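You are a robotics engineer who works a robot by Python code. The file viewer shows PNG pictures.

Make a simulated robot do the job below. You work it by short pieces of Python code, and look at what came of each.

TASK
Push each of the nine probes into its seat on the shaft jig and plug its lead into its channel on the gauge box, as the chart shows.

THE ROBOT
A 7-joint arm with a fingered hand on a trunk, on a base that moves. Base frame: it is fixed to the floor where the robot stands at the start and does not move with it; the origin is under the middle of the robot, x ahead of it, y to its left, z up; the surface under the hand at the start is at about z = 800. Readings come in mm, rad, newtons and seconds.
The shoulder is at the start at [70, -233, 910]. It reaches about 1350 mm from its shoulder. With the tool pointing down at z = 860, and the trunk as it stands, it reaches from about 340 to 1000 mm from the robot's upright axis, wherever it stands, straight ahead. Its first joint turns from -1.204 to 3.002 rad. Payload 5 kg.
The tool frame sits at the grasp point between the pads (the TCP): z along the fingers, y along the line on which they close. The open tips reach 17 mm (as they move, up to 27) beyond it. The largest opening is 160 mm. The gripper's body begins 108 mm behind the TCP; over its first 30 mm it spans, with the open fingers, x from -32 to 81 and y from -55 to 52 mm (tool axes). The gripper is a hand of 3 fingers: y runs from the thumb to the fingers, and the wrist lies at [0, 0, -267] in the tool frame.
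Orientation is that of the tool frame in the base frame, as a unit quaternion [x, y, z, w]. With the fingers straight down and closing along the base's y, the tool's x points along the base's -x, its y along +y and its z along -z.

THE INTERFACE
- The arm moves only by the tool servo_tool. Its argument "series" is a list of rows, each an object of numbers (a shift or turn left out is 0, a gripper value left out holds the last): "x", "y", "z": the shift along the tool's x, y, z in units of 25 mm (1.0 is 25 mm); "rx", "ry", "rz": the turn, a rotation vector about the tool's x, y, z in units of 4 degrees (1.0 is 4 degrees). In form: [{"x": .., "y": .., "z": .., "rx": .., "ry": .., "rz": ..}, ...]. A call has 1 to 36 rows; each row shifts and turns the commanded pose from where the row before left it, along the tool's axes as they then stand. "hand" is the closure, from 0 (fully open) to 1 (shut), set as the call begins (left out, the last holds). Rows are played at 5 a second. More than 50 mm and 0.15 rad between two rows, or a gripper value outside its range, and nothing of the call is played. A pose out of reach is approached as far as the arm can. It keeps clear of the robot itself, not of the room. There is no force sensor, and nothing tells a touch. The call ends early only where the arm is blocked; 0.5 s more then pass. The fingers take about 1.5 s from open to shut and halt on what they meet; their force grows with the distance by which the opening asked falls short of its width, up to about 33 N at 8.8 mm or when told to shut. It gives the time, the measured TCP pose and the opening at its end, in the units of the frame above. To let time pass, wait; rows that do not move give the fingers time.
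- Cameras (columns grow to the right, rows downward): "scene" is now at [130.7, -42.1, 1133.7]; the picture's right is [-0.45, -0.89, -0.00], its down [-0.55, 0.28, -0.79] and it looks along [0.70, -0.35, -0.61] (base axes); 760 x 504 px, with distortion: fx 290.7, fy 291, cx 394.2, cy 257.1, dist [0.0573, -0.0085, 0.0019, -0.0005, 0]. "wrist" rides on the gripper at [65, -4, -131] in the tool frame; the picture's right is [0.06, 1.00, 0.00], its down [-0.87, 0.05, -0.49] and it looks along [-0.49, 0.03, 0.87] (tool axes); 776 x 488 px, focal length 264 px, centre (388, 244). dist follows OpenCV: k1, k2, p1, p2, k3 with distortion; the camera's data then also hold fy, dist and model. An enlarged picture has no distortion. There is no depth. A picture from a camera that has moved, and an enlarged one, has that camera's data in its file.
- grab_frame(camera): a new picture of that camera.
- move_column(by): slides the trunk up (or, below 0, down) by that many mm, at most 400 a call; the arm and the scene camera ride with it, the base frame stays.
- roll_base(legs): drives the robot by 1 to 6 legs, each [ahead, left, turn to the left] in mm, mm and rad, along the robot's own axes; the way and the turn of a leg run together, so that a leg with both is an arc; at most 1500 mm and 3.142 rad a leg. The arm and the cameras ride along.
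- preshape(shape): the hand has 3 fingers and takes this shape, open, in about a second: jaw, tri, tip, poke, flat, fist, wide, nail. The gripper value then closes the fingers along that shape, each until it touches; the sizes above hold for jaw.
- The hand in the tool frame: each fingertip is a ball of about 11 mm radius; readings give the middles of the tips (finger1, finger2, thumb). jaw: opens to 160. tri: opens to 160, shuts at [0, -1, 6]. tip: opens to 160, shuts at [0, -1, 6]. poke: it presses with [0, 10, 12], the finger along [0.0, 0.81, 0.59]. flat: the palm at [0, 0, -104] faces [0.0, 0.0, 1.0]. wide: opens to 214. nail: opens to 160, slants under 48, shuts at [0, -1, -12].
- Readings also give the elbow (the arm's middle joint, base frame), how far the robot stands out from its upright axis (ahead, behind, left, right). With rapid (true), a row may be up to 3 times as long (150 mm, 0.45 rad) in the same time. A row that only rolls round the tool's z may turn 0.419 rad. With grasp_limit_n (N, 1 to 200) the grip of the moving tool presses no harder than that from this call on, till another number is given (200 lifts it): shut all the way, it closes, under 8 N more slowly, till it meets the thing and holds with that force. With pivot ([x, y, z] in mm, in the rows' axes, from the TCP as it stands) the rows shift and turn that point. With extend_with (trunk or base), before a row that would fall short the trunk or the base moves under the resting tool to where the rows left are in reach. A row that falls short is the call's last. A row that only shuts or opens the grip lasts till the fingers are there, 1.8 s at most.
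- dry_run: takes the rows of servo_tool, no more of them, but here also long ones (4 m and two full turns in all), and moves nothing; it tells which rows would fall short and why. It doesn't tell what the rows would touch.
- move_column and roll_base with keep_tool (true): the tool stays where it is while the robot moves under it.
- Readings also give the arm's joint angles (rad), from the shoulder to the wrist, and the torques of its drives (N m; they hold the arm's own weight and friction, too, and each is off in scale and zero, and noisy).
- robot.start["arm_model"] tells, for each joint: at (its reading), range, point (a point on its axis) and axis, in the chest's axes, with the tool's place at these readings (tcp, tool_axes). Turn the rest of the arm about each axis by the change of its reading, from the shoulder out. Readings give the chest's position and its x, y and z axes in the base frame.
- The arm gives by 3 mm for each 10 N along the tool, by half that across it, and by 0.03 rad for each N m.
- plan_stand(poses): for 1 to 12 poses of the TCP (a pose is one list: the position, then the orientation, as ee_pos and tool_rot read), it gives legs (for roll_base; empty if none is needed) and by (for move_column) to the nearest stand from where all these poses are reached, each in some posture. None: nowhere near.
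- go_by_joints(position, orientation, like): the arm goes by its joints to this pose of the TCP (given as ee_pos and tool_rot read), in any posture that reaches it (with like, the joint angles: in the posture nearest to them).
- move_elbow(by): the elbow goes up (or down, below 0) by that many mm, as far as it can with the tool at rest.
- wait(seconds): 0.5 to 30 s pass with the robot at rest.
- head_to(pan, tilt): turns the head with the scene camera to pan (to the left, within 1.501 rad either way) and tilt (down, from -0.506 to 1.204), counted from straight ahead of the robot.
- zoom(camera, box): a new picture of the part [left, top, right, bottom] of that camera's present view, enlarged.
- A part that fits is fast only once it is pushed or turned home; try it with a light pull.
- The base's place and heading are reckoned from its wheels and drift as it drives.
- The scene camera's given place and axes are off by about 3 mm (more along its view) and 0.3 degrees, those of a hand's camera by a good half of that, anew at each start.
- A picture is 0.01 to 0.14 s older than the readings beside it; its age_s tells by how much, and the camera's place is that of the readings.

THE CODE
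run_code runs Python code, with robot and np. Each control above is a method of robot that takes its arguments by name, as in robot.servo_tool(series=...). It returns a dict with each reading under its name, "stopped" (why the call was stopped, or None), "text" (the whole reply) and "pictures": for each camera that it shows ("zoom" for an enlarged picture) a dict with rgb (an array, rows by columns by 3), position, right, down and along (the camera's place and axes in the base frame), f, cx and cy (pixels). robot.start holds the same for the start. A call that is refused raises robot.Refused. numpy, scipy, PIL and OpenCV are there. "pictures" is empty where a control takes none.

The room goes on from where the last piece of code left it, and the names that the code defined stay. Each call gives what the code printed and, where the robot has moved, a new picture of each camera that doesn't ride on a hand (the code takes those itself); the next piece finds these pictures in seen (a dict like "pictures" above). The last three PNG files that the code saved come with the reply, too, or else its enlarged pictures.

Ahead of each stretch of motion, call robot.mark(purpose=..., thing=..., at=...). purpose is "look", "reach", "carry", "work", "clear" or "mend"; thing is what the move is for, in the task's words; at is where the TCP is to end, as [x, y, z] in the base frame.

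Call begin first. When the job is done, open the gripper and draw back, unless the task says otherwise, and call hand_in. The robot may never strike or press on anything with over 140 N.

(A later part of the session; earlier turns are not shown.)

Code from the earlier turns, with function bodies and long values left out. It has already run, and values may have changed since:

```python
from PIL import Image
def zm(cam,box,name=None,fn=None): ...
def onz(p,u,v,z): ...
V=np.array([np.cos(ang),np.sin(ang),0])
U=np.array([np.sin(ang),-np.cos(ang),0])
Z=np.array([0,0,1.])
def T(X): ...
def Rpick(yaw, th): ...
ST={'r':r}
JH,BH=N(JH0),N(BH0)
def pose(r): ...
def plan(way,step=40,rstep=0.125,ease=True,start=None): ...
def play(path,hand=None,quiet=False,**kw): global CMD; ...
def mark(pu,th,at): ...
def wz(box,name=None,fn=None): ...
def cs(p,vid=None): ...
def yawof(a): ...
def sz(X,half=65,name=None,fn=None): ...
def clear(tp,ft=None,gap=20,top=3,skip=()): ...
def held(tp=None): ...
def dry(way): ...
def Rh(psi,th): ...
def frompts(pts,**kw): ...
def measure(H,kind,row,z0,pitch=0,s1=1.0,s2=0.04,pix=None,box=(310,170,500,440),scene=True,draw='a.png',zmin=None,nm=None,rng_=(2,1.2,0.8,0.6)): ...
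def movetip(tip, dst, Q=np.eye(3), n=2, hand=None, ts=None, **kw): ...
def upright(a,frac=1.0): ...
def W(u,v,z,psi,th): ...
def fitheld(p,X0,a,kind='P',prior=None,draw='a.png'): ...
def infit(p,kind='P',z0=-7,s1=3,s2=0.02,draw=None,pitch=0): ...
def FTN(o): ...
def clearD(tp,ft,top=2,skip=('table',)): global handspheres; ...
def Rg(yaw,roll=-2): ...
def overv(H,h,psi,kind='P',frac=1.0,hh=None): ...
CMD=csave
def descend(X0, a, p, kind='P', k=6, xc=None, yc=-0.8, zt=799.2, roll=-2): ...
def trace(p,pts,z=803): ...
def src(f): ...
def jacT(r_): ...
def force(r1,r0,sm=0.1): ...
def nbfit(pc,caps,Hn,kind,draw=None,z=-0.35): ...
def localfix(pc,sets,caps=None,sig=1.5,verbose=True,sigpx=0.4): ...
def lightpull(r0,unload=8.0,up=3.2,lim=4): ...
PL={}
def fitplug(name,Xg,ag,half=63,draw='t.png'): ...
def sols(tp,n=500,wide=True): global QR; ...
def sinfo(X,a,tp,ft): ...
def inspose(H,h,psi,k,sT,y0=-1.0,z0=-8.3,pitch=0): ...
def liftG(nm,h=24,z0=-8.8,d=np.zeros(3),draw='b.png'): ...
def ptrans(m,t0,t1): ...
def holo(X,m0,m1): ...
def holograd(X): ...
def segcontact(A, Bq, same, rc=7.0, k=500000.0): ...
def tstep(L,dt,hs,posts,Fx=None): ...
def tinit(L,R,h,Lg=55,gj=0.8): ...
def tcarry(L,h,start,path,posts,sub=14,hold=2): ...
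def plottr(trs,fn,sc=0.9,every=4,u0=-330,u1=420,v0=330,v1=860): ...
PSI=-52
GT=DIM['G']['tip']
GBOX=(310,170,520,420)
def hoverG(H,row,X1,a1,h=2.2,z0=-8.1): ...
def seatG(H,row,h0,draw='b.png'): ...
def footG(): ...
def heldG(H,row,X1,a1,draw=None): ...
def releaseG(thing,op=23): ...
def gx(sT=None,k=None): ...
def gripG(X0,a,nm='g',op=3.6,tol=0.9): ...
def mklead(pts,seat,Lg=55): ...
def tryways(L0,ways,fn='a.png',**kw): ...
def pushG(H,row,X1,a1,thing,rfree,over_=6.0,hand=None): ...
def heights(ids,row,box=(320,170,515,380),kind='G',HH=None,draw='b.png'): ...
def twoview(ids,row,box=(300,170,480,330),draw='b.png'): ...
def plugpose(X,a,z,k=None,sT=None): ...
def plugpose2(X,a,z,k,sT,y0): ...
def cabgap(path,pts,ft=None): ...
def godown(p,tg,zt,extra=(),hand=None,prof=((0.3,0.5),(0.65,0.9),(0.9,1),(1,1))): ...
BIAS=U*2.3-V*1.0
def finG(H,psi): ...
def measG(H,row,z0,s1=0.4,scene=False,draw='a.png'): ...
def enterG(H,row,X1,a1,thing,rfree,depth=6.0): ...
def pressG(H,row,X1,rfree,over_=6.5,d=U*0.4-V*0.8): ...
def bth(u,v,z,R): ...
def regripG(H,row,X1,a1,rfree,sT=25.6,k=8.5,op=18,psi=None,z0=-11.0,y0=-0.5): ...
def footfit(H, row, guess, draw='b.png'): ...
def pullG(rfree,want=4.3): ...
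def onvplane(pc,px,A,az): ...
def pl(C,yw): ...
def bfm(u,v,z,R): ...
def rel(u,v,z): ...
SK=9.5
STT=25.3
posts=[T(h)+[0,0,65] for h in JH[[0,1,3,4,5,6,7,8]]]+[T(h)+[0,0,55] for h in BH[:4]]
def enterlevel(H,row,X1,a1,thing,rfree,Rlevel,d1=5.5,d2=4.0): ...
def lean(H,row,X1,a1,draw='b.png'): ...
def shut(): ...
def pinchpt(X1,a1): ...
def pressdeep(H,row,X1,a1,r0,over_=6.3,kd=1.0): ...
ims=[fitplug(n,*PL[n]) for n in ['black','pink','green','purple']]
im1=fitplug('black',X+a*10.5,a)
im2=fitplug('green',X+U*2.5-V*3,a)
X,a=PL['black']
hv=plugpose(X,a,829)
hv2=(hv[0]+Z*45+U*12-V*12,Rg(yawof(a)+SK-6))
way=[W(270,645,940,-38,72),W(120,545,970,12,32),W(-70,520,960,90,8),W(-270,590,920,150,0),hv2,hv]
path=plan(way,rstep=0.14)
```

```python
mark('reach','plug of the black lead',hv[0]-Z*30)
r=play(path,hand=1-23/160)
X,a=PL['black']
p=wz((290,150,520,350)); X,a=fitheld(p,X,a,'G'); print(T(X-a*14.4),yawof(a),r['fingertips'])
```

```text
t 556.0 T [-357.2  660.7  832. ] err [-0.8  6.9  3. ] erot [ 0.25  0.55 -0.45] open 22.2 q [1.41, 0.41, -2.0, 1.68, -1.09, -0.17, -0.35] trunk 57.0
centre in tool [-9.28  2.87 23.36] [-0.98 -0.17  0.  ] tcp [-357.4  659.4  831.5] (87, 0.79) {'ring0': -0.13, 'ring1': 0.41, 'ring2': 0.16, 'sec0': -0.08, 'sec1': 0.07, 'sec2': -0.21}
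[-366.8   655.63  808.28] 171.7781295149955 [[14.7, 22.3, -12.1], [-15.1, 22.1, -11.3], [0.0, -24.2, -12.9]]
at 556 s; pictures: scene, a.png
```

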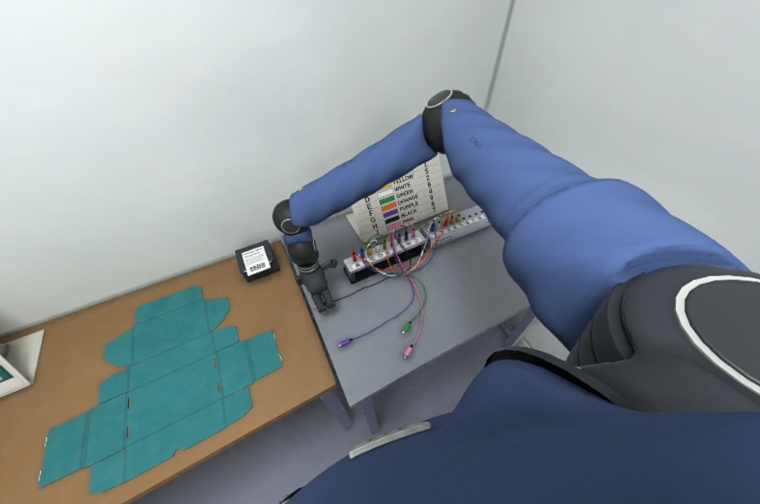

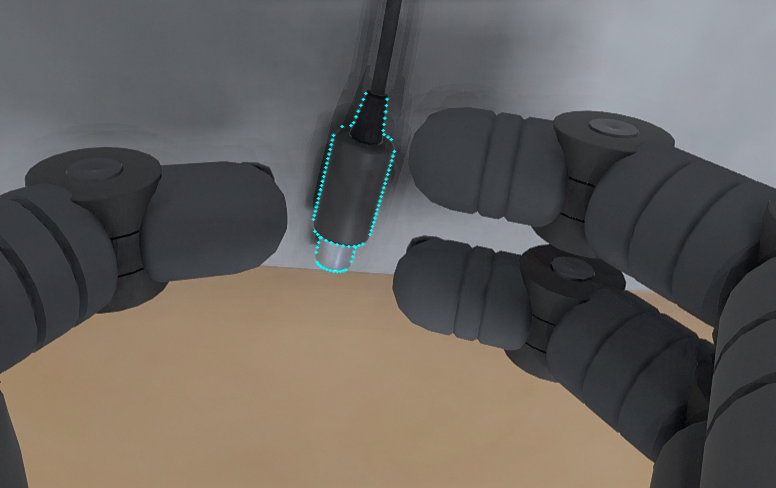

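```python
SK=9.5;STT=25.3
r=descend(X,a,p,'G',k=SK,xc=gx()[0],yc=gx()[1],zt=799.1)
p=wz((310,150,500,340)); X,a=fitheld(p,X,a,'G'); print(gx(),r['fingertips'])
```

```text
descend [  1.4  -5.1 -32.6] [-0.4 -0.4 -0.3]
t 557.1 T [-356.8  655.6  799.2] err [-1.8  7.   2.8] erot [ 0.4   0.45 -0.15] open 22.4 q [1.39, 0.39, -2.04, 1.64, -1.06, -0.18, -0.36] trunk 57.0
centre in tool [-10.27  -1.48  -8.78] [-0.99 -0.16 -0.01] tcp [-357.6  654.5  799.5] (89, 0.85) {'ring0': -0.08, 'ring1': 0.3, 'ring2': -0.03, 'sec0': -0.12, 'sec1': 0.06, 'sec2': 0.04}
(np.float64(-10.750513056755823), np.float64(-1.5990189038813865)) [[14.7, 22.3, -12.1], [-15.1, 22.1, -11.3], [0.0, -24.2, -12.9]]
at 557 s; pictures: scene, a.png
```

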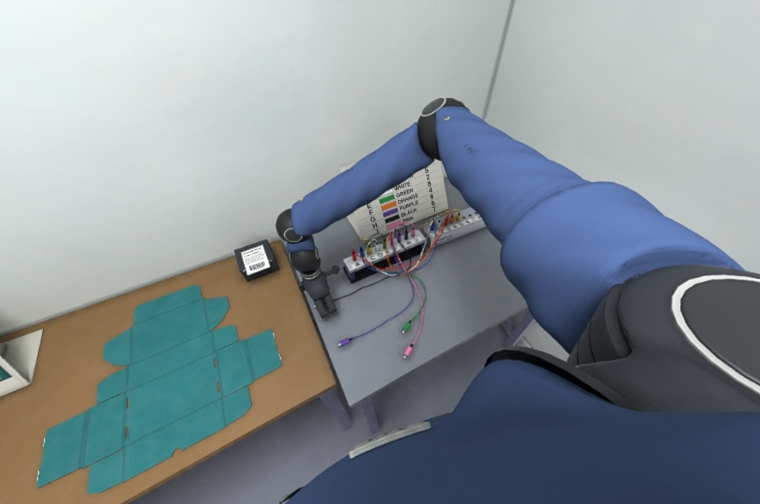

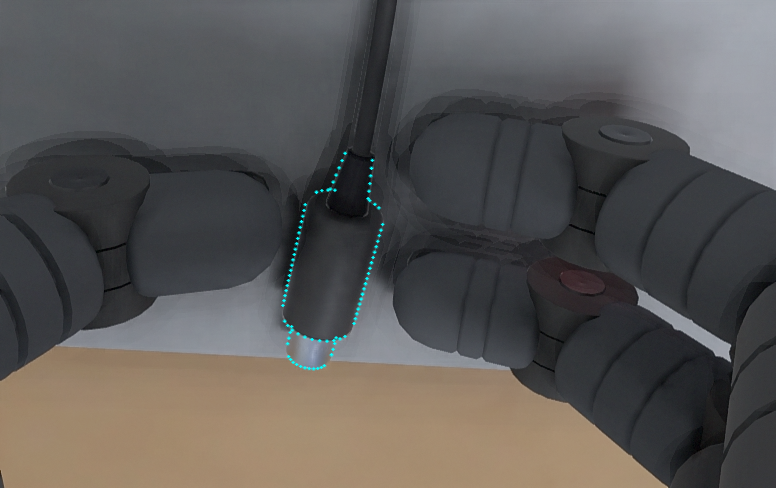

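```python
X,a=gripG(X,a,'k',op=3.2)
mark('carry','plug of the black lead',BH[5]+Z*45)
X,a=liftG('k',z0=-8.5)
```

```text
centre in tool [-10.29  -1.49  -8.78] [-0.99 -0.16 -0.01] tcp [-357.6  654.5  799.5] (89, 0.87) {'ring0': -0.09, 'ring1': 0.29, 'ring2': -0.03, 'sec0': -0.12, 'sec1': 0.06, 'sec2': 0.04}
t 558.8 T [-357.8  654.   798.3] err [-2.8  5.3  2.7] erot [ 0.4   0.45 -0.15] open 7.2 q [1.39, 0.39, -2.04, 1.64, -1.06, -0.18, -0.36] trunk 57.0
[0. 0. 0.] -0.7 [[15.3, 12.7, -11.7], [-15.2, 14.6, -11.1], [-0.2, -16.2, -14.0]] [0.3 0.8 0.1]
centre in tool [ -9.28  -0.81 -11.58] [-0.99 -0.13 -0.  ] tcp [-357.   653.8  796.7] (59, 0.8) {'ring0': -0.1, 'ring2': 0.01, 'sec0': -0.31, 'sec1': -0.03}
s,r of tips [(40.5, 10.2), (10.5, 16.0), (21.4, 16.6)]
t 559.9 T [-356.8  655.2  821.8] err [-1.9  6.5  2.2] erot [ 0.31  0.1  -0.3 ] open 6.7 q [1.41, 0.4, -2.02, 1.67, -1.09, -0.17, -0.34] trunk 57.0
[[15.3, 13.0, -11.1], [-15.1, 14.3, -10.6], [-0.2, -16.2, -14.0]]
centre in tool [-11.28  -0.86  -8.34] [-0.99 -0.13 -0.01] (54, 0.96) {'ring0': -0.11, 'ring2': 0.04, 'sec0': -0.08, 'sec1': 0.01} px [333.1 268.4]
[(42.6, 10.7), (12.6, 15.7), (23.3, 17.6)]
at 560 s; pictures: scene, a.png, b.png
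```

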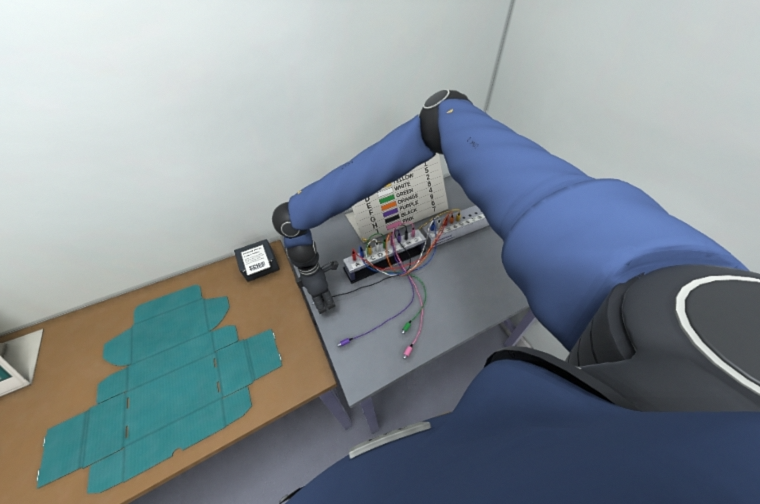

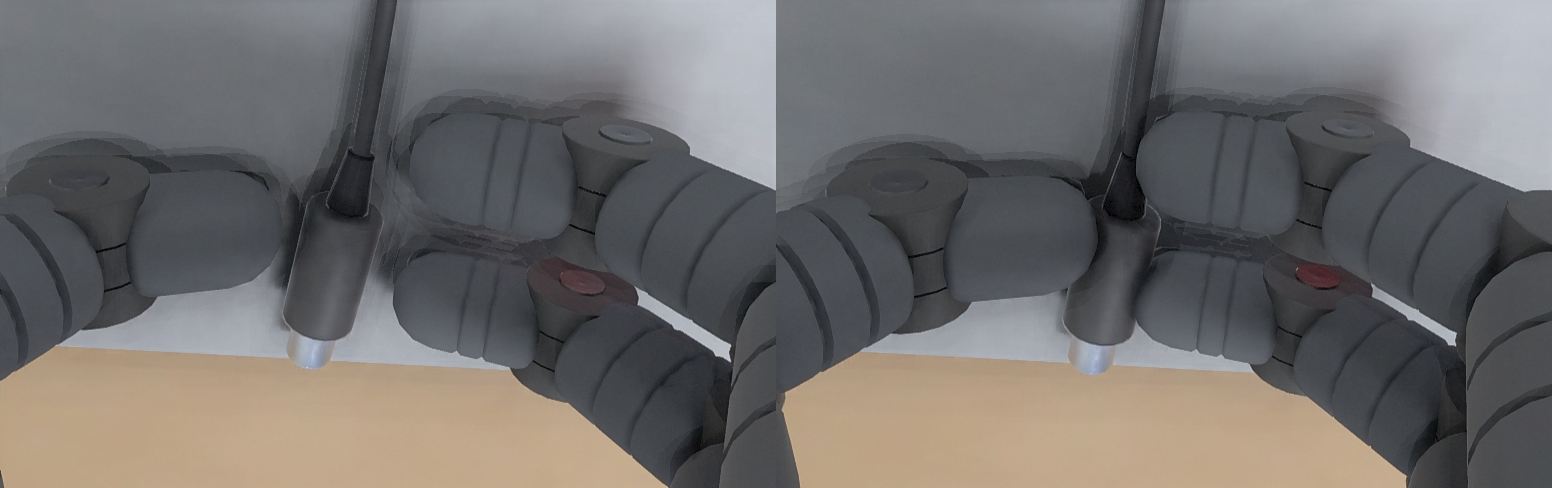

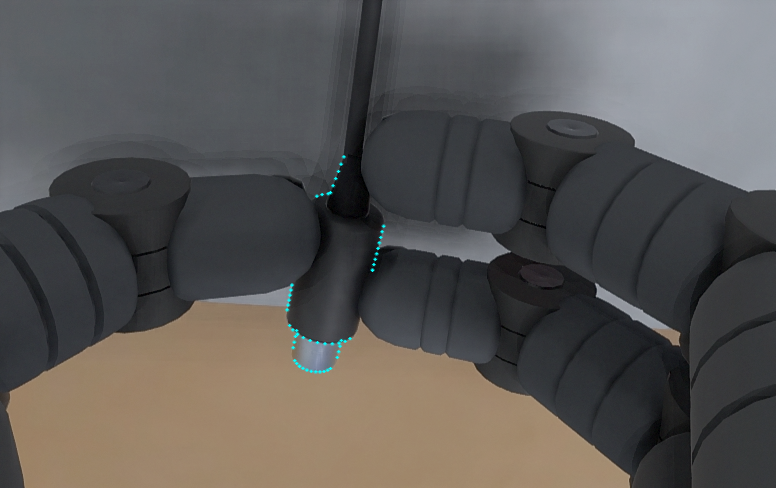

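```python
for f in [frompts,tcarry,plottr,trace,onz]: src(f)
print(posts)
p=zm('scene',[300,205,450,305],'ov','b.png')
```

```text
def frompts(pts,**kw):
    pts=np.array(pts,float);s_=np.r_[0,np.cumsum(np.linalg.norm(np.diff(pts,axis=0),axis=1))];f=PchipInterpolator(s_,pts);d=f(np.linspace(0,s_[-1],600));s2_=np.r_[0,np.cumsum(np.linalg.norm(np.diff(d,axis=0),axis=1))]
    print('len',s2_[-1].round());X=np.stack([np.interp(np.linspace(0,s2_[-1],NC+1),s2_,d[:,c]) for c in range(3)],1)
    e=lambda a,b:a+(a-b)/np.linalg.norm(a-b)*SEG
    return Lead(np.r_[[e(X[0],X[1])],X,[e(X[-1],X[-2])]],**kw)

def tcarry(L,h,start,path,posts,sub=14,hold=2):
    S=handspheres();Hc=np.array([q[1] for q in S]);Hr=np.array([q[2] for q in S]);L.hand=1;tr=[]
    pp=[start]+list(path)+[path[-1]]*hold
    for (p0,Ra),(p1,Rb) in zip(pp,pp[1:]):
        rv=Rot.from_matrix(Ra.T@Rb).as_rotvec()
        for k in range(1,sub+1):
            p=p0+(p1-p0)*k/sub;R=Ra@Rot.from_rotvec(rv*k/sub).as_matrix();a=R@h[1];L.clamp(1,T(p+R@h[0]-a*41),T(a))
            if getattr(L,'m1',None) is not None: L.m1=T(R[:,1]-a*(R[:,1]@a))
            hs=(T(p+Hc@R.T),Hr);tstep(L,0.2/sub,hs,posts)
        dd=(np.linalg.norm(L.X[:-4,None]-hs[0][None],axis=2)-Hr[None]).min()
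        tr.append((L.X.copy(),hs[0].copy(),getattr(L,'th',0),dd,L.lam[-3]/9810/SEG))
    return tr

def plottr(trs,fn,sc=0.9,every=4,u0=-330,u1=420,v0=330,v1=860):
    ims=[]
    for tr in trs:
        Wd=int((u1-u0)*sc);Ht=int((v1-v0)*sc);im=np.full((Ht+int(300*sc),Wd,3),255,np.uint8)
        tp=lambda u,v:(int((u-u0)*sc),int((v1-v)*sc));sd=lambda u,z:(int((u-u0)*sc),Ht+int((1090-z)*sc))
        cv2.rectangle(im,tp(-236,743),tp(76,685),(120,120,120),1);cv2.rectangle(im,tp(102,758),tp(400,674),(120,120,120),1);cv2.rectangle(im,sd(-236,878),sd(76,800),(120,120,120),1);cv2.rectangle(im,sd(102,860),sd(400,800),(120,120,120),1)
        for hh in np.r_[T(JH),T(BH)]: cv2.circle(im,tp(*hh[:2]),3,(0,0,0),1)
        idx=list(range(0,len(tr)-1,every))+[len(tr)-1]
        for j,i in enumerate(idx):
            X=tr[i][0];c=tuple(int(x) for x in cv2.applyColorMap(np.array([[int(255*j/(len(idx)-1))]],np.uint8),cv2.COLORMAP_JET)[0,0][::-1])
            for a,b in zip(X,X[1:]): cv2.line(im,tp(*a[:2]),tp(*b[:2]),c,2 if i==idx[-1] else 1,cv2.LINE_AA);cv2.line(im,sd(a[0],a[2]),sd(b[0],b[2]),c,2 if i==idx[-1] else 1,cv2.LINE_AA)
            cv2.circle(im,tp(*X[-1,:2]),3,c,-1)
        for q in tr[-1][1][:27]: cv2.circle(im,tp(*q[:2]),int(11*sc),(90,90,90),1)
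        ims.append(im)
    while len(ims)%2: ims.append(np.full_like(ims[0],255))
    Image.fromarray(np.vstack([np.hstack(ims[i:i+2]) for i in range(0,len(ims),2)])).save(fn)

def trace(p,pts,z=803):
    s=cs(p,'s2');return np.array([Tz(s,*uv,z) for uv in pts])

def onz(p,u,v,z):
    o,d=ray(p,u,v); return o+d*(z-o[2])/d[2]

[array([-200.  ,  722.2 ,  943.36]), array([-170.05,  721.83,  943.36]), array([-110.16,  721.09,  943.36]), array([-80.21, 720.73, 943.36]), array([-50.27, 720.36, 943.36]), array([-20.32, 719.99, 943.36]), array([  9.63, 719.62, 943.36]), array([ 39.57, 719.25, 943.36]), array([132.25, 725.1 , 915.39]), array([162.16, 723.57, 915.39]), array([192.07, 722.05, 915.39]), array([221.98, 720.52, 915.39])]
at 560 s; pictures: b.png
```

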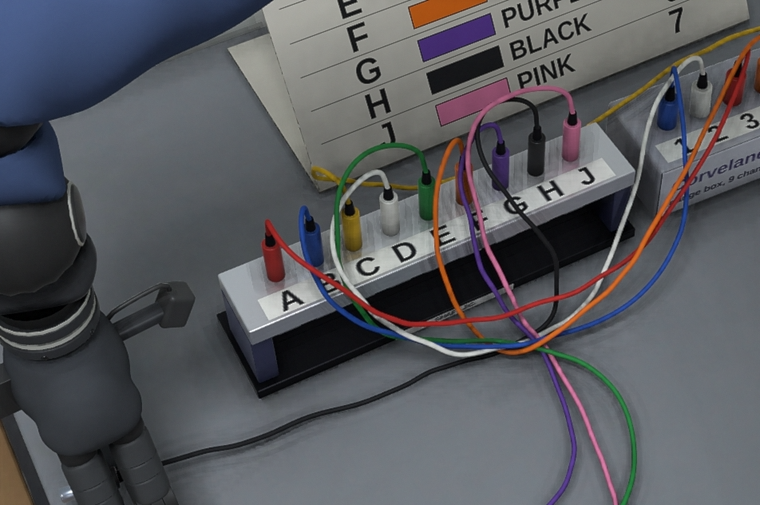

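```python
s=cs(p,'s2')
pix=[(520,100,955),(490,110,950),(480,140,925),(500,190,880),(545,240,835),(557,280,808),(545,320,803),(490,352,803),(420,378,803),(340,408,803),(250,440,808),(165,462,820)]
pts=[T(JH[7])+Z*47]+[T(onz(s,*q)) for q in pix]
pt,Rt=pose(ST['r']);Xh,ah=held((pt,Rt));pts.append(T(Xh-ah*41));print(np.round(pts))
posts.append(T(BH[4])+Z*55)
L0=mklead(pts,7)
H=BH[5];row=BH[5:9];Hu=T(H)[0]
fin=[W(Hu-30,660,975,-22,60),W(Hu-3,712,955,-48,85)]+finG(H,PSI)
ways={'arc':[W(-330,590,880,170,0),W(-230,490,950,135,0),W(-70,440,990,90,8),W(120,510,1000,30,28)]+fin,
      'in':[W(-320,610,890,170,0),W(-200,540,960,135,0),W(-50,520,995,90,8),W(120,560,1000,30,28)]+fin}
tryways(L0,ways,u0=-400)
```

```text
[[  10.  720.  925.]
 [  -3.  723.  955.]
 [ -24.  729.  950.]
 [ -33.  728.  925.]
 [ -24.  714.  880.]
 [   1.  688.  835.]
 [   1.  668.  808.]
 [ -24.  643.  803.]
 [ -75.  638.  803.]
 [-130.  642.  803.]
 [-193.  647.  803.]
 [-260.  651.  808.]
 [-320.  656.  820.]
 [-342.  653.  830.]]
len 584.0
code61:12: RuntimeWarning: invalid value encountered in divide
  Pp=np.array(posts);C=np.concatenate([np.broadcast_to(Pp[None,:,:2],(len(X),len(Pp),2)),np.minimum(X[:,None,2:],Pp[None,:,2:])],2);D=X[:,None]-C;L=np.linalg.norm(D,axis=2);i=L.argmin(1);k=np.arange(len(X));out.append((L[k,i]-7,D[k,i]/L[k,i][:,None]))
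Traceback (most recent call last):
  File "code320", line 11, in <module>
    tryways(L0,ways,u0=-400)
    ~~~~~~~^^^^^^^^^^^^^^^^^
  File "code247", line 10, in tryways
    print(k,len(path),'twist',np.degrees(tr[-1][2]).round(),'hand gap',[round(t[3]) for t in tr[-12:]],'ten',round(max(t[4] for t in tr),1),min(clear(x,FTN(6),top=1)[0] for x in path[2:-1]))
                                                                        ~~~~~^^^^^^
ValueError: cannot convert float NaN to integer
at 560 s; pictures: none, as the robot has not moved
```

```python
allposts=[T(h)+Z*65 for h in JH]+[T(h)+Z*55 for h in BH]
def setposts(seat,nch):
    global posts
    posts=[allposts[i] for i in range(9) if i!=seat]+allposts[9:9+nch]
setposts(7,5)
L0=mklead(pts,7)
tryways(L0,ways,u0=-400)
```

```text
len 584.0
arc 35 twist -145.0 hand gap [47, 44, 41, 36, 32, 24, 13, 3, 2, 2, 2, 2] ten 9.6 (19.2, '5', 'thtip')
in 35 twist -155.0 hand gap [49, 47, 44, 40, 35, 31, 23, 9, 3, 2, 2, 2] ten 9.4 (19.2, '5', 'thtip')
at 560 s; pictures: a.png
```

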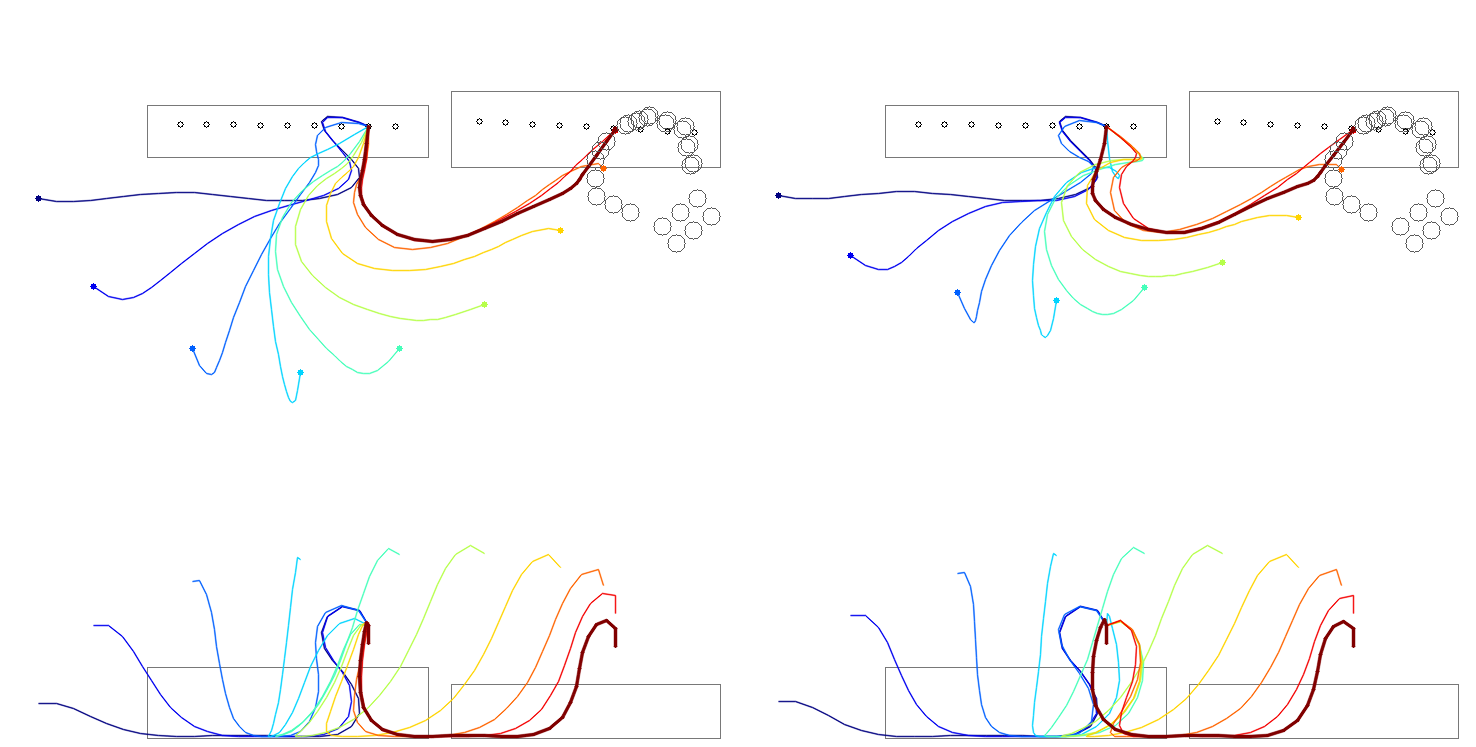

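```python
way=[W(-330,590,885,170,0),W(-225,500,960,135,0),W(-65,455,995,90,8),W(125,520,1000,30,28)]+fin
path=plan(way,rstep=0.146);print(len(path),dry(path[:36]))
print([clearD(x,FTN(6),top=1)[0] for x in path[-6:]])
mark('carry','plug of the black lead',path[-1][0])
r=play(path);rfree=r;print(r['fingertips'])
p=zm('scene',[335,195,495,302],'ov','b.png')
p=wz(GBOX,'w');Image.fromarray(p['rgb']).save('a.png')
```

```text
35 every row is in reach
fingertips at the last pose, as now bent (base frame): [[581.0, -521.0, 922.0], [583.0, -526.0, 892.0], [570.0, -496.0, 903.0]]
[(47.6, 'wall', 'wrist'), (53.0, 'wall', 'wrist'), (48.7, '5', 'f2tip'), (36.5, '5', 'thtip'), (19.2, '5', 'thtip'), (12.7, '5', 'thtip')]
t 568.7 T [275.8 725.3 905.7] err [-2.7  2.7 -0.4] erot [ 0.18  0.05 -0.14] open 6.4 q [0.18, 1.06, -0.73, 1.01, 0.4, 1.03, 2.67] trunk 57.0
[[14.7, 12.6, -12.4], [-15.1, 14.3, -10.6], [-0.2, -16.2, -14.0]]
at 569 s; pictures: scene, b.png, a.png
```

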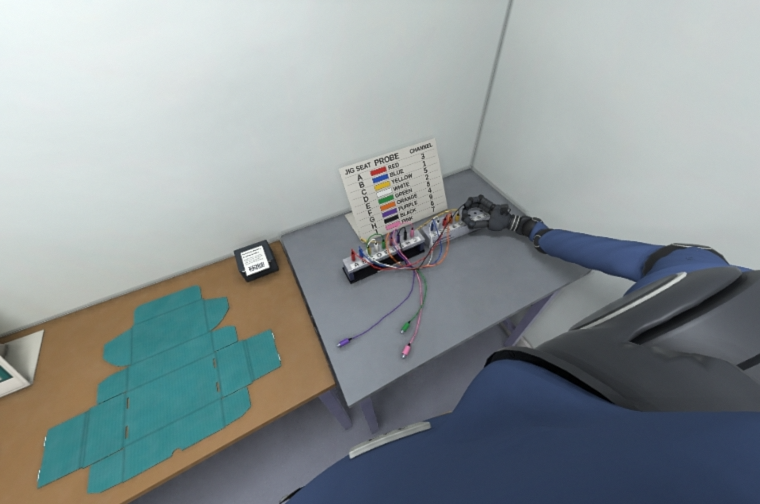

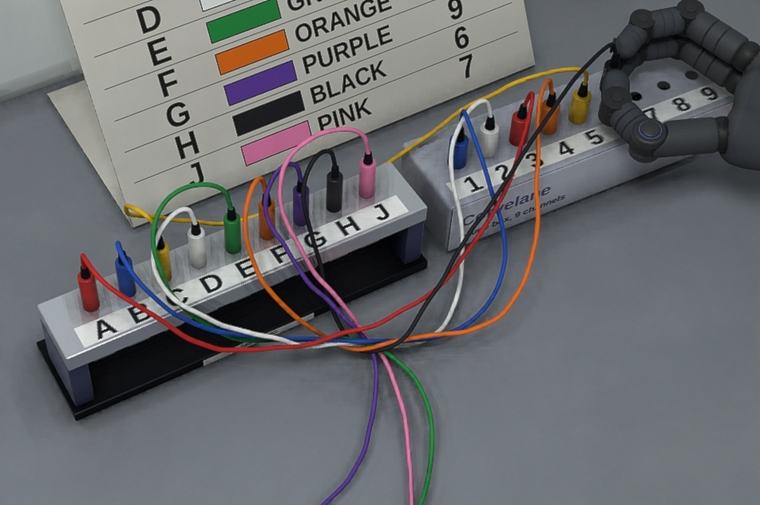

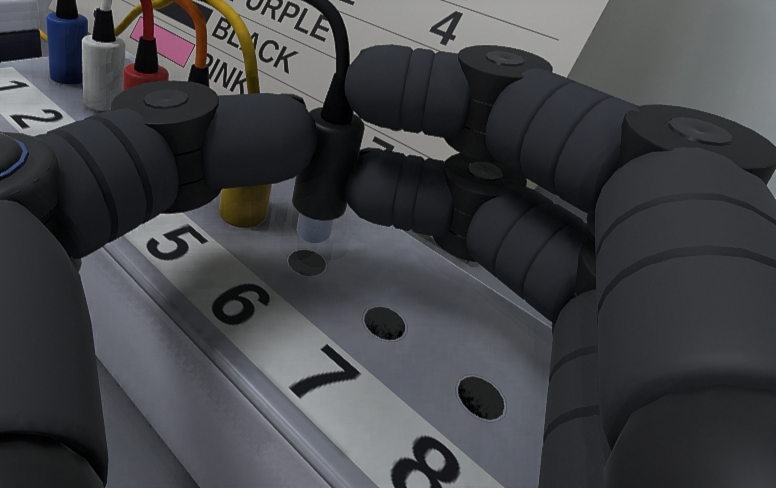

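```python
H=BH[5];row=BH[5:8]
X1,a1=measure(H,'G',row,-8.0,pitch=0,s1=0.6,s2=0.08,box=GBOX)
print(sinfo(X1,a1,ST['tp'],ST['r']['fingertips']))
```

```text
holes 3 cam shift [-1.74  0.14  0.36] res px 0.17 rad [5.53 5.61 5.64]
holes 1 cam shift [-0.06  0.2   0.09] res px 0.02 rad [5.43]
(52, 0.9) tool [-25.18  -2.63  -8.36] [-0.99 -0.12 -0.03] tip-hole [-1.12  1.51  9.6 ] axis [ 0.03 -0.   -1.  ] {'ring0': -0.13, 'ring1': 0.29, 'ring2': 0.1, 'sec0': -0.14, 'sec1': 0.05}
(93, 0.82) tool [-24.9   -2.64  -8.71] [-0.99 -0.12 -0.03] tip-hole [-0.95  1.2   9.88] axis [ 0.03 -0.   -1.  ] {'ring0': -0.12, 'ring1': 0.43, 'ring2': 0.07, 'sec0': -0.16, 'sec1': 0.04}
[(41.0, 11.6), (11.6, 15.8), (22.8, 17.4)]
at 569 s; pictures: a.png
```

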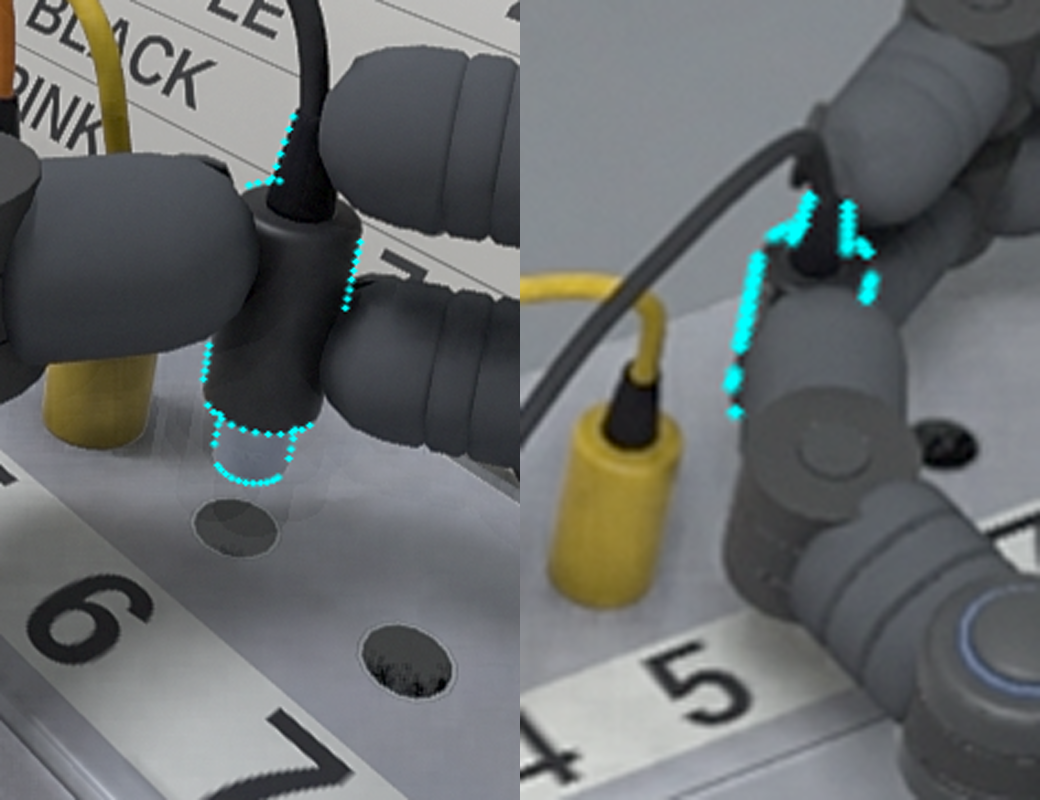

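```python
Rlevel=CMD[1].copy();tip=X1+a1*GT
r=movetip(tip,H+Z*1.8-V*1.0,upright(a1,0.5),n=2);rfree=r
row=BH[6:8]
X1,a1=measure(H,'G',row,-8.3,pitch=-0.03,s1=0.6,s2=0.06,box=GBOX)
```

```text
t 569.6 T [277.3 723.5 897.8] err [-2.7  3.2 -0.3] erot [0.41 0.31 0.16] open 6.4 q [0.18, 1.03, -0.71, 0.98, 0.4, 1.07, 2.68] trunk 57.0
holes 2 cam shift [-1.9  -0.28  0.43] res px 0.15 rad [5.51 5.55]
holes 2 cam shift [0.1  0.09 0.1 ] res px 0.18 rad [5.42 5.34]
(52, 0.83) tool [-24.92  -2.51  -8.82] [-0.99 -0.12 -0.05] tip-hole [ 0.34 -1.16  1.58] axis [ 0.02 -0.01 -1.  ] {'ring0': -0.14, 'ring2': 0.13, 'sec0': -0.21, 'sec1': 0.0}
(99, 0.82) tool [-24.89  -2.5   -8.88] [-0.99 -0.11 -0.04] tip-hole [ 0.35 -1.11  1.61] axis [ 0.01  0.   -1.  ] {'ring0': -0.2, 'ring1': 0.4, 'ring2': 0.14, 'sec0': -0.22, 'sec1': -0.0}
at 570 s; pictures: scene, a.png
```

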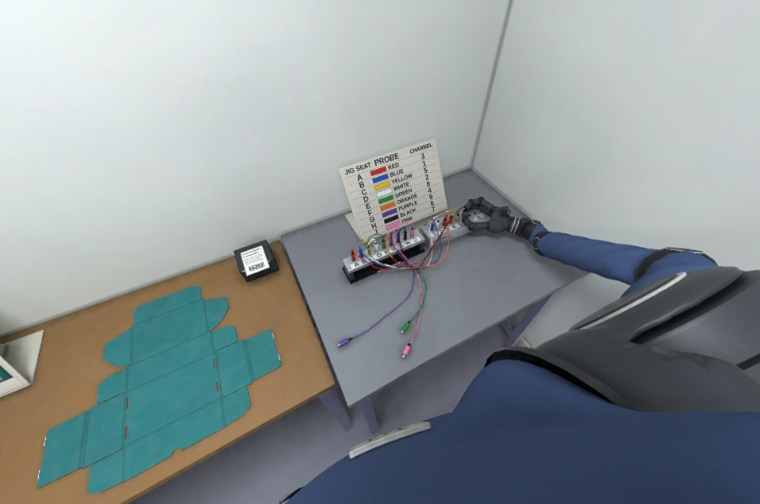

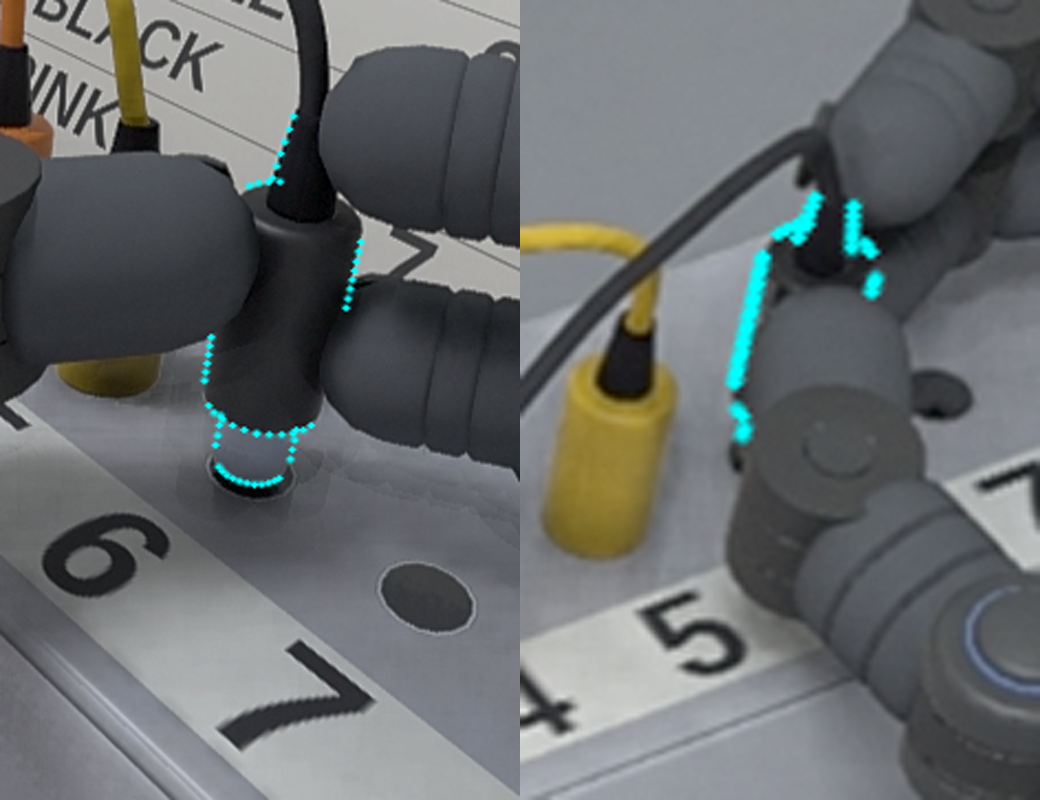

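```python
X1,a1=enterlevel(H,row,X1,a1,'plug of the black lead',rfree,Rlevel)
pinchpt(X1,a1)
```

```text
t 571.2 T [277.7 724.9 889.7] err [-2.1  3.5  2.8] erot [ 0.42  0.46 -0.2 ] open 5.3 q [0.2, 1.02, -0.72, 0.95, 0.39, 1.07, 2.66] trunk 57.0
[ 0.7  2.  -8.4] [[15.0, 10.5, -11.7], [-15.1, 14.3, -10.6], [0.1, -16.6, -12.7]]
holes 2 cam shift [-1.17  0.26  1.19] res px 0.23 rad [5.45 5.48]
[(26.5, 2.0), (28.4, 4.7), (28.4, 4.7), (28.4, 4.7), (21.1, 9.0)]
gap [-0.13  0.03  4.68] axis [ 0.02 -0.   -1.  ] (36, 0.75) tool [-23.7  -2.7  -8.6] [-0.99 -0.11 -0.03] [(39.9, 9.8), (10.4, 16.1), (21.9, 17.2)] [(4.3, 'box', 'f2tip'), (5.0, '5', 'thtip')]
axis at the pinch [-4.  -0.5 -7.9]
at 571 s; pictures: scene, a.png
```

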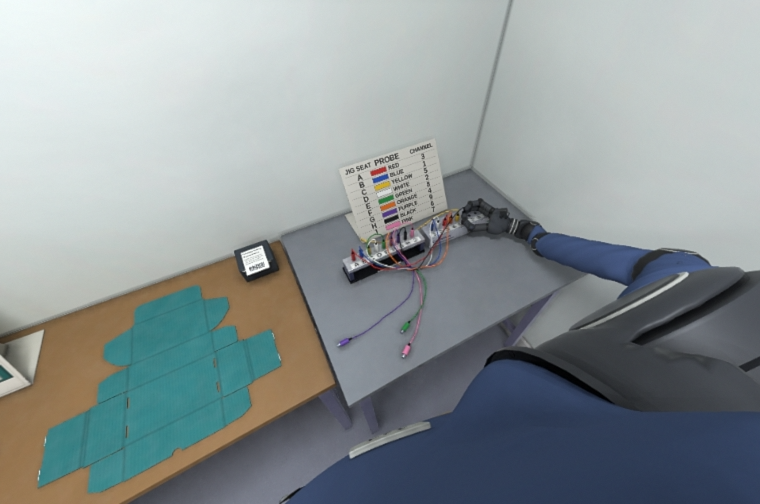

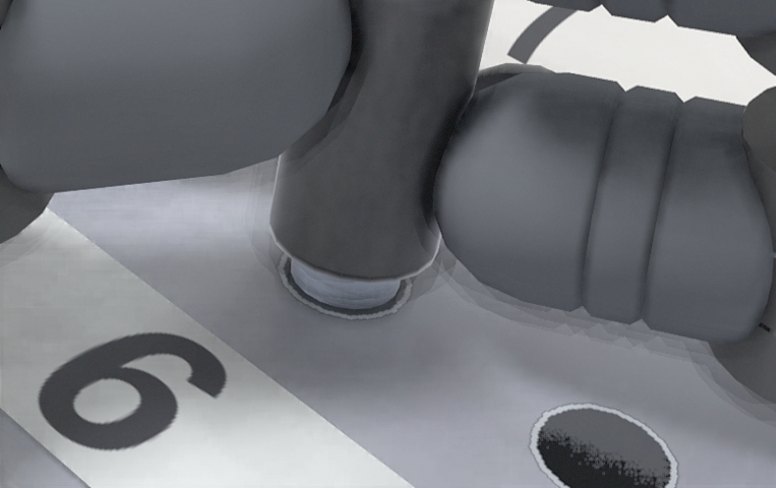

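```python
X1,a1,r0=regripG(H,row,X1,a1,rfree,sT=25.6,op=16.5,psi=-50.5,y0=0.3,z0=-12.6)
X1,a1=lean(H,row,X1,a1);pinchpt(X1,a1);print(r0['fingertips'])
```

```text
regrip [-2.8  3.4  4.6] [-0.3 -1.5  1.6] [(0.8, '5', 'thtip'), (6.5, 'box', 'palm')] [(1.1, 'box', 'f2tip'), (2.0, '5', 'thtip'), (27.7, '4', 'thd')]
t 572.2 T [275.6 726.3 890.5] err [-1.4  1.5 -1. ] erot [ 0.11  0.48 -0.28] open 16.2 q [0.22, 1.04, -0.76, 0.96, 0.37, 1.07, 2.64] trunk 57.0
holes 2 cam shift [-1.36  0.32  0.17] res px 0.33 rad [5.47 5.62]
gap [-0.18  0.19  4.29] axis [ 0.02 -0.03 -1.  ] (74, 0.78) tool [-25.7  -2.9 -11.1] [-0.99 -0.14 -0.03] [(43.4, 15.5), (13.0, 20.5), (23.2, 21.8)] [(1.4, '5', 'thtip'), (6.2, 'box', 'f2tip')]
holes 2 cam shift [-1.36  0.32  0.17] res px 0.33 rad [5.47 5.62]
lean: gap [-0.37  0.43  3.71] axis [ 0.04 -0.05 -1.  ] pinch off [-1.08  1.39] (107, 0.71) tool [-26.2  -3.  -10.8] [-0.99 -0.15 -0.06] [(43.9, 15.7), (13.6, 20.5), (23.6, 21.9)] [(1.4, '5', 'thtip'), (6.2, 'box', 'f2tip')]
axis at the pinch [-4.   0.3 -9.5]
[[15.1, 18.5, -12.2], [-15.7, 19.2, -11.9], [0.5, -21.0, -12.3]]
at 572 s; pictures: scene, b.png
```

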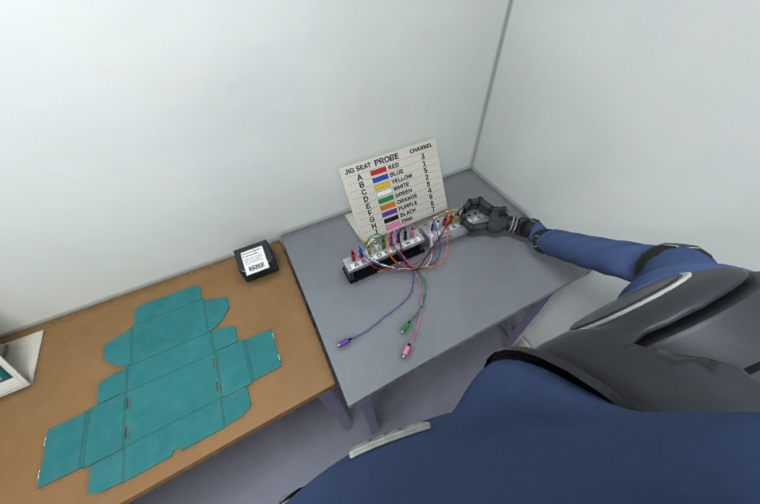

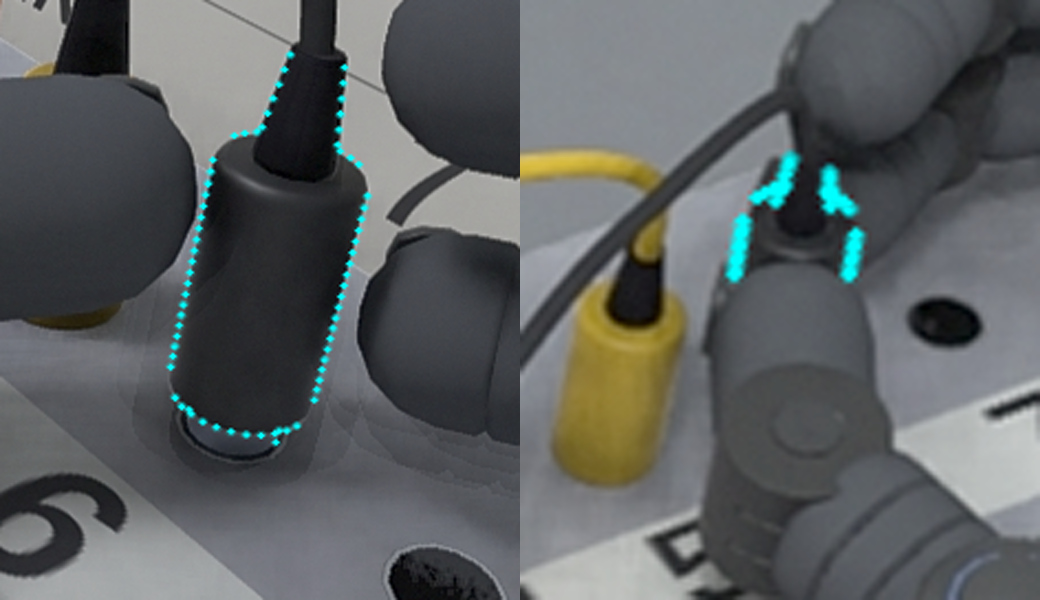

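```python
p0,R_=CMD;zt_=R_[:,2].copy();zt_[2]=0
r0=play([(p0+zt_*1.7,R_)])
r=shut()
X1,a1=lean(H,row,X1,a1);pinchpt(X1,a1);print(force(r,r0)[0])
```

```text
t 572.6 T [274.  729.3 890.5] err [-1.9  3.2 -1. ] erot [ 0.11  0.48 -0.28] open 16.8 q [0.22, 1.04, -0.76, 0.96, 0.37, 1.07, 2.63] trunk 57.0
573.6 8.4 [[13.9, 13.1, -12.0], [-14.9, 13.4, -11.9], [-0.4, -16.5, -14.2]]
holes 2 cam shift [-1.13 -0.11 -0.11] res px 0.09 rad [5.52 5.62]
lean: gap [-0.01  0.39  4.44] axis [ 0.01 -0.04 -1.  ] pinch off [-0.13  1.15] (78, 0.63) tool [-26.2  -3.  -13.9] [-0.99 -0.16 -0.03] [(42.2, 9.4), (13.9, 14.5), (23.2, 17.5)] [(1.2, '5', 'thtip'), (6.6, 'box', 'palm')]
axis at the pinch [ -4.    0.6 -13.2]
[ 1.3  0.9 -0.9]
at 574 s; pictures: scene, b.png
```

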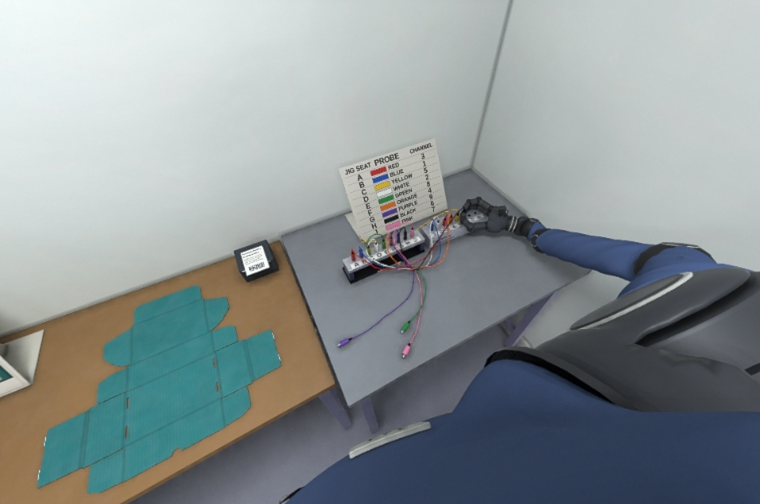

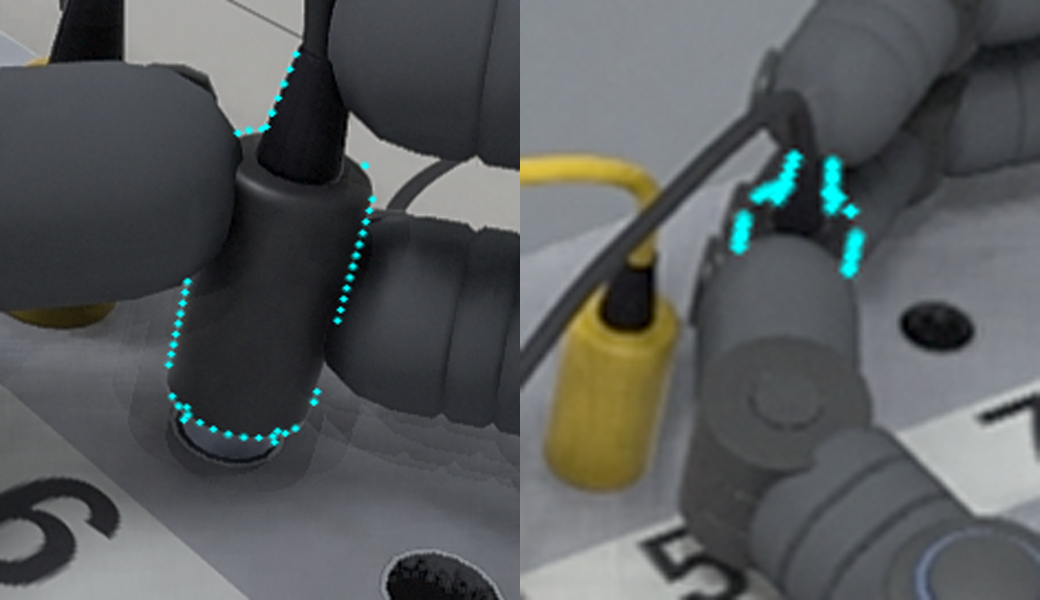

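```python
mark('work','plug of the black lead',CMD[0]-Z*5)
X1,a1=pressdeep(H,row,X1,a1,r0)
```

```text
t 574.8 T [273.6 728.  885.6] err [-2.7  3.6  5.5] erot [ 0.22  0.27 -0.2 ] open 7.0 q [0.23, 1.03, -0.76, 0.94, 0.37, 1.09, 2.62] trunk 57.0
[ 0.1 -0.8  0. ] [  1.6   3.2 -16.4] [[14.7, 14.8, -12.7], [-14.9, 13.4, -11.9], [-0.4, -16.5, -14.2]]
holes 2 cam shift [-1.35 -0.77  0.91] res px 0.06 rad [5.49 5.47]
[(35.2, -0.3), (37.2, -0.4), (38.2, -0.4), (24.7, 1.3)]
gap [ 0.07  0.13 -0.37] axis [-0.01 -0.01 -1.  ] (46, 0.7) tool [-25.8  -2.8 -12.9] [-0.99 -0.16  0.  ] [(42.8, 11.0), (13.3, 14.4), (22.9, 17.5)] [(1.7, 'box', 'f2tip'), (2.2, '5', 'thtip')]
holes 2 cam shift [-1.45 -0.86  0.86] res px 0.06 rad [5.49 5.47]
lean: gap [ 0.12  0.18 -0.5 ] axis [-0. -0. -1.] pinch off [0.17 0.26] (75, 0.75) tool [-25.8  -2.7 -12.9] [-0.99 -0.15 -0.  ] [(42.7, 11.0), (13.3, 14.2), (23.0, 17.6)] [(1.6, 'box', 'f2tip'), (2.2, '5', 'thtip')]
at 575 s; pictures: scene, a.png, b.png
```

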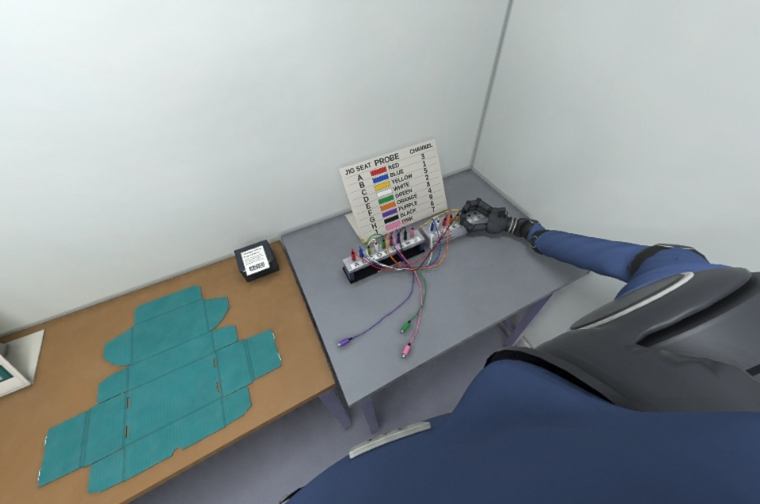

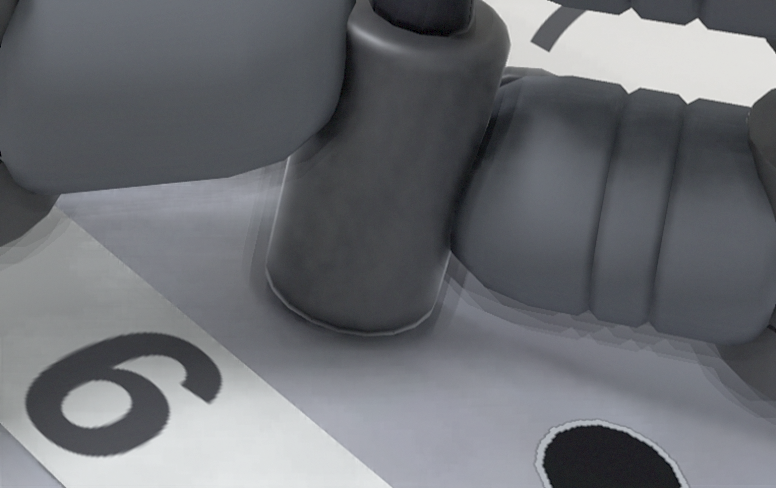

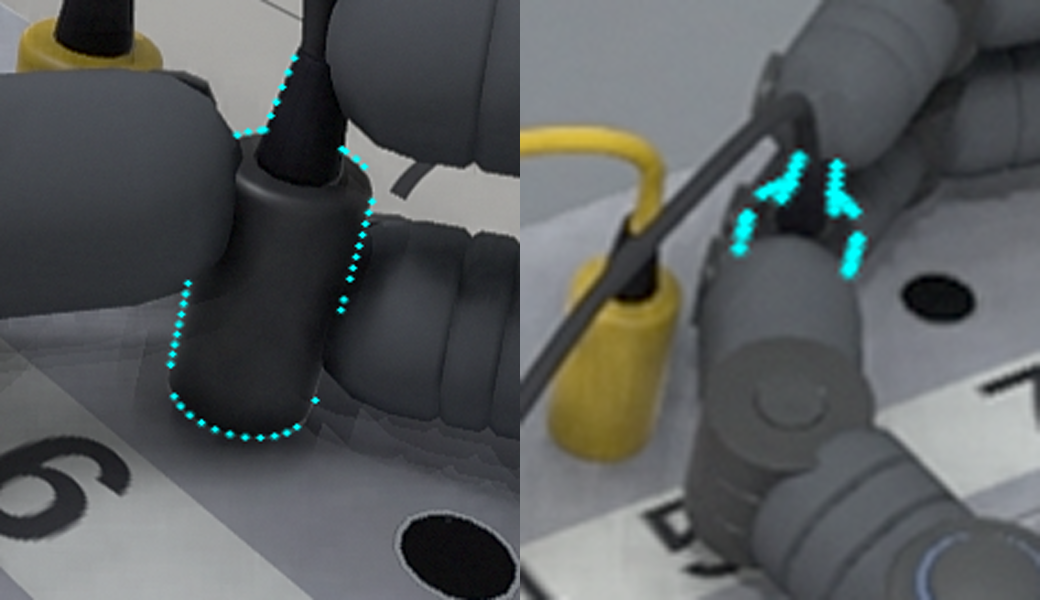

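```python
g0=X1[2]-H[2]
pullG(r0); X1,a1=footfit(H,row,(0,)); print(g0,X1[2]-H[2])
```

```text
t 575.5 T [274.8 727.5 885.9] err [-1.6  3.1 -2.1] erot [-0.06  0.48 -0.53] open 7.3 q [0.22, 1.03, -0.76, 0.95, 0.36, 1.08, 2.63] trunk 57.0
pull [3.1 1.4 1.3]
t 575.8 T [274.8 727.6 886.1] err [-1.6  3.2 -2.9] erot [ 0.11  0.48 -0.28] open 7.3 q [0.22, 1.03, -0.75, 0.95, 0.36, 1.08, 2.63] trunk 57.0
pull [2.2 0.5 2.8]
holes 2 cam shift [-2.21 -0.13  0.16] res px 0.01 rad [5.53 5.53]
[(37.0, -0.4)]
gap [ 0.06  0.13 -0.37] axis [-0.02 -0.01 -1.  ] (46, 0.72) tool [-26.4  -3.2 -12.7] [-0.99 -0.16  0.01] [(43.8, 9.3), (14.0, 14.5), (23.5, 17.5)] [(2.3, 'box', 'f2tip'), (2.5, '5', 'thtip')]
-0.49520546469545934 -0.3681513920889756
at 576 s; pictures: scene, a.png
```

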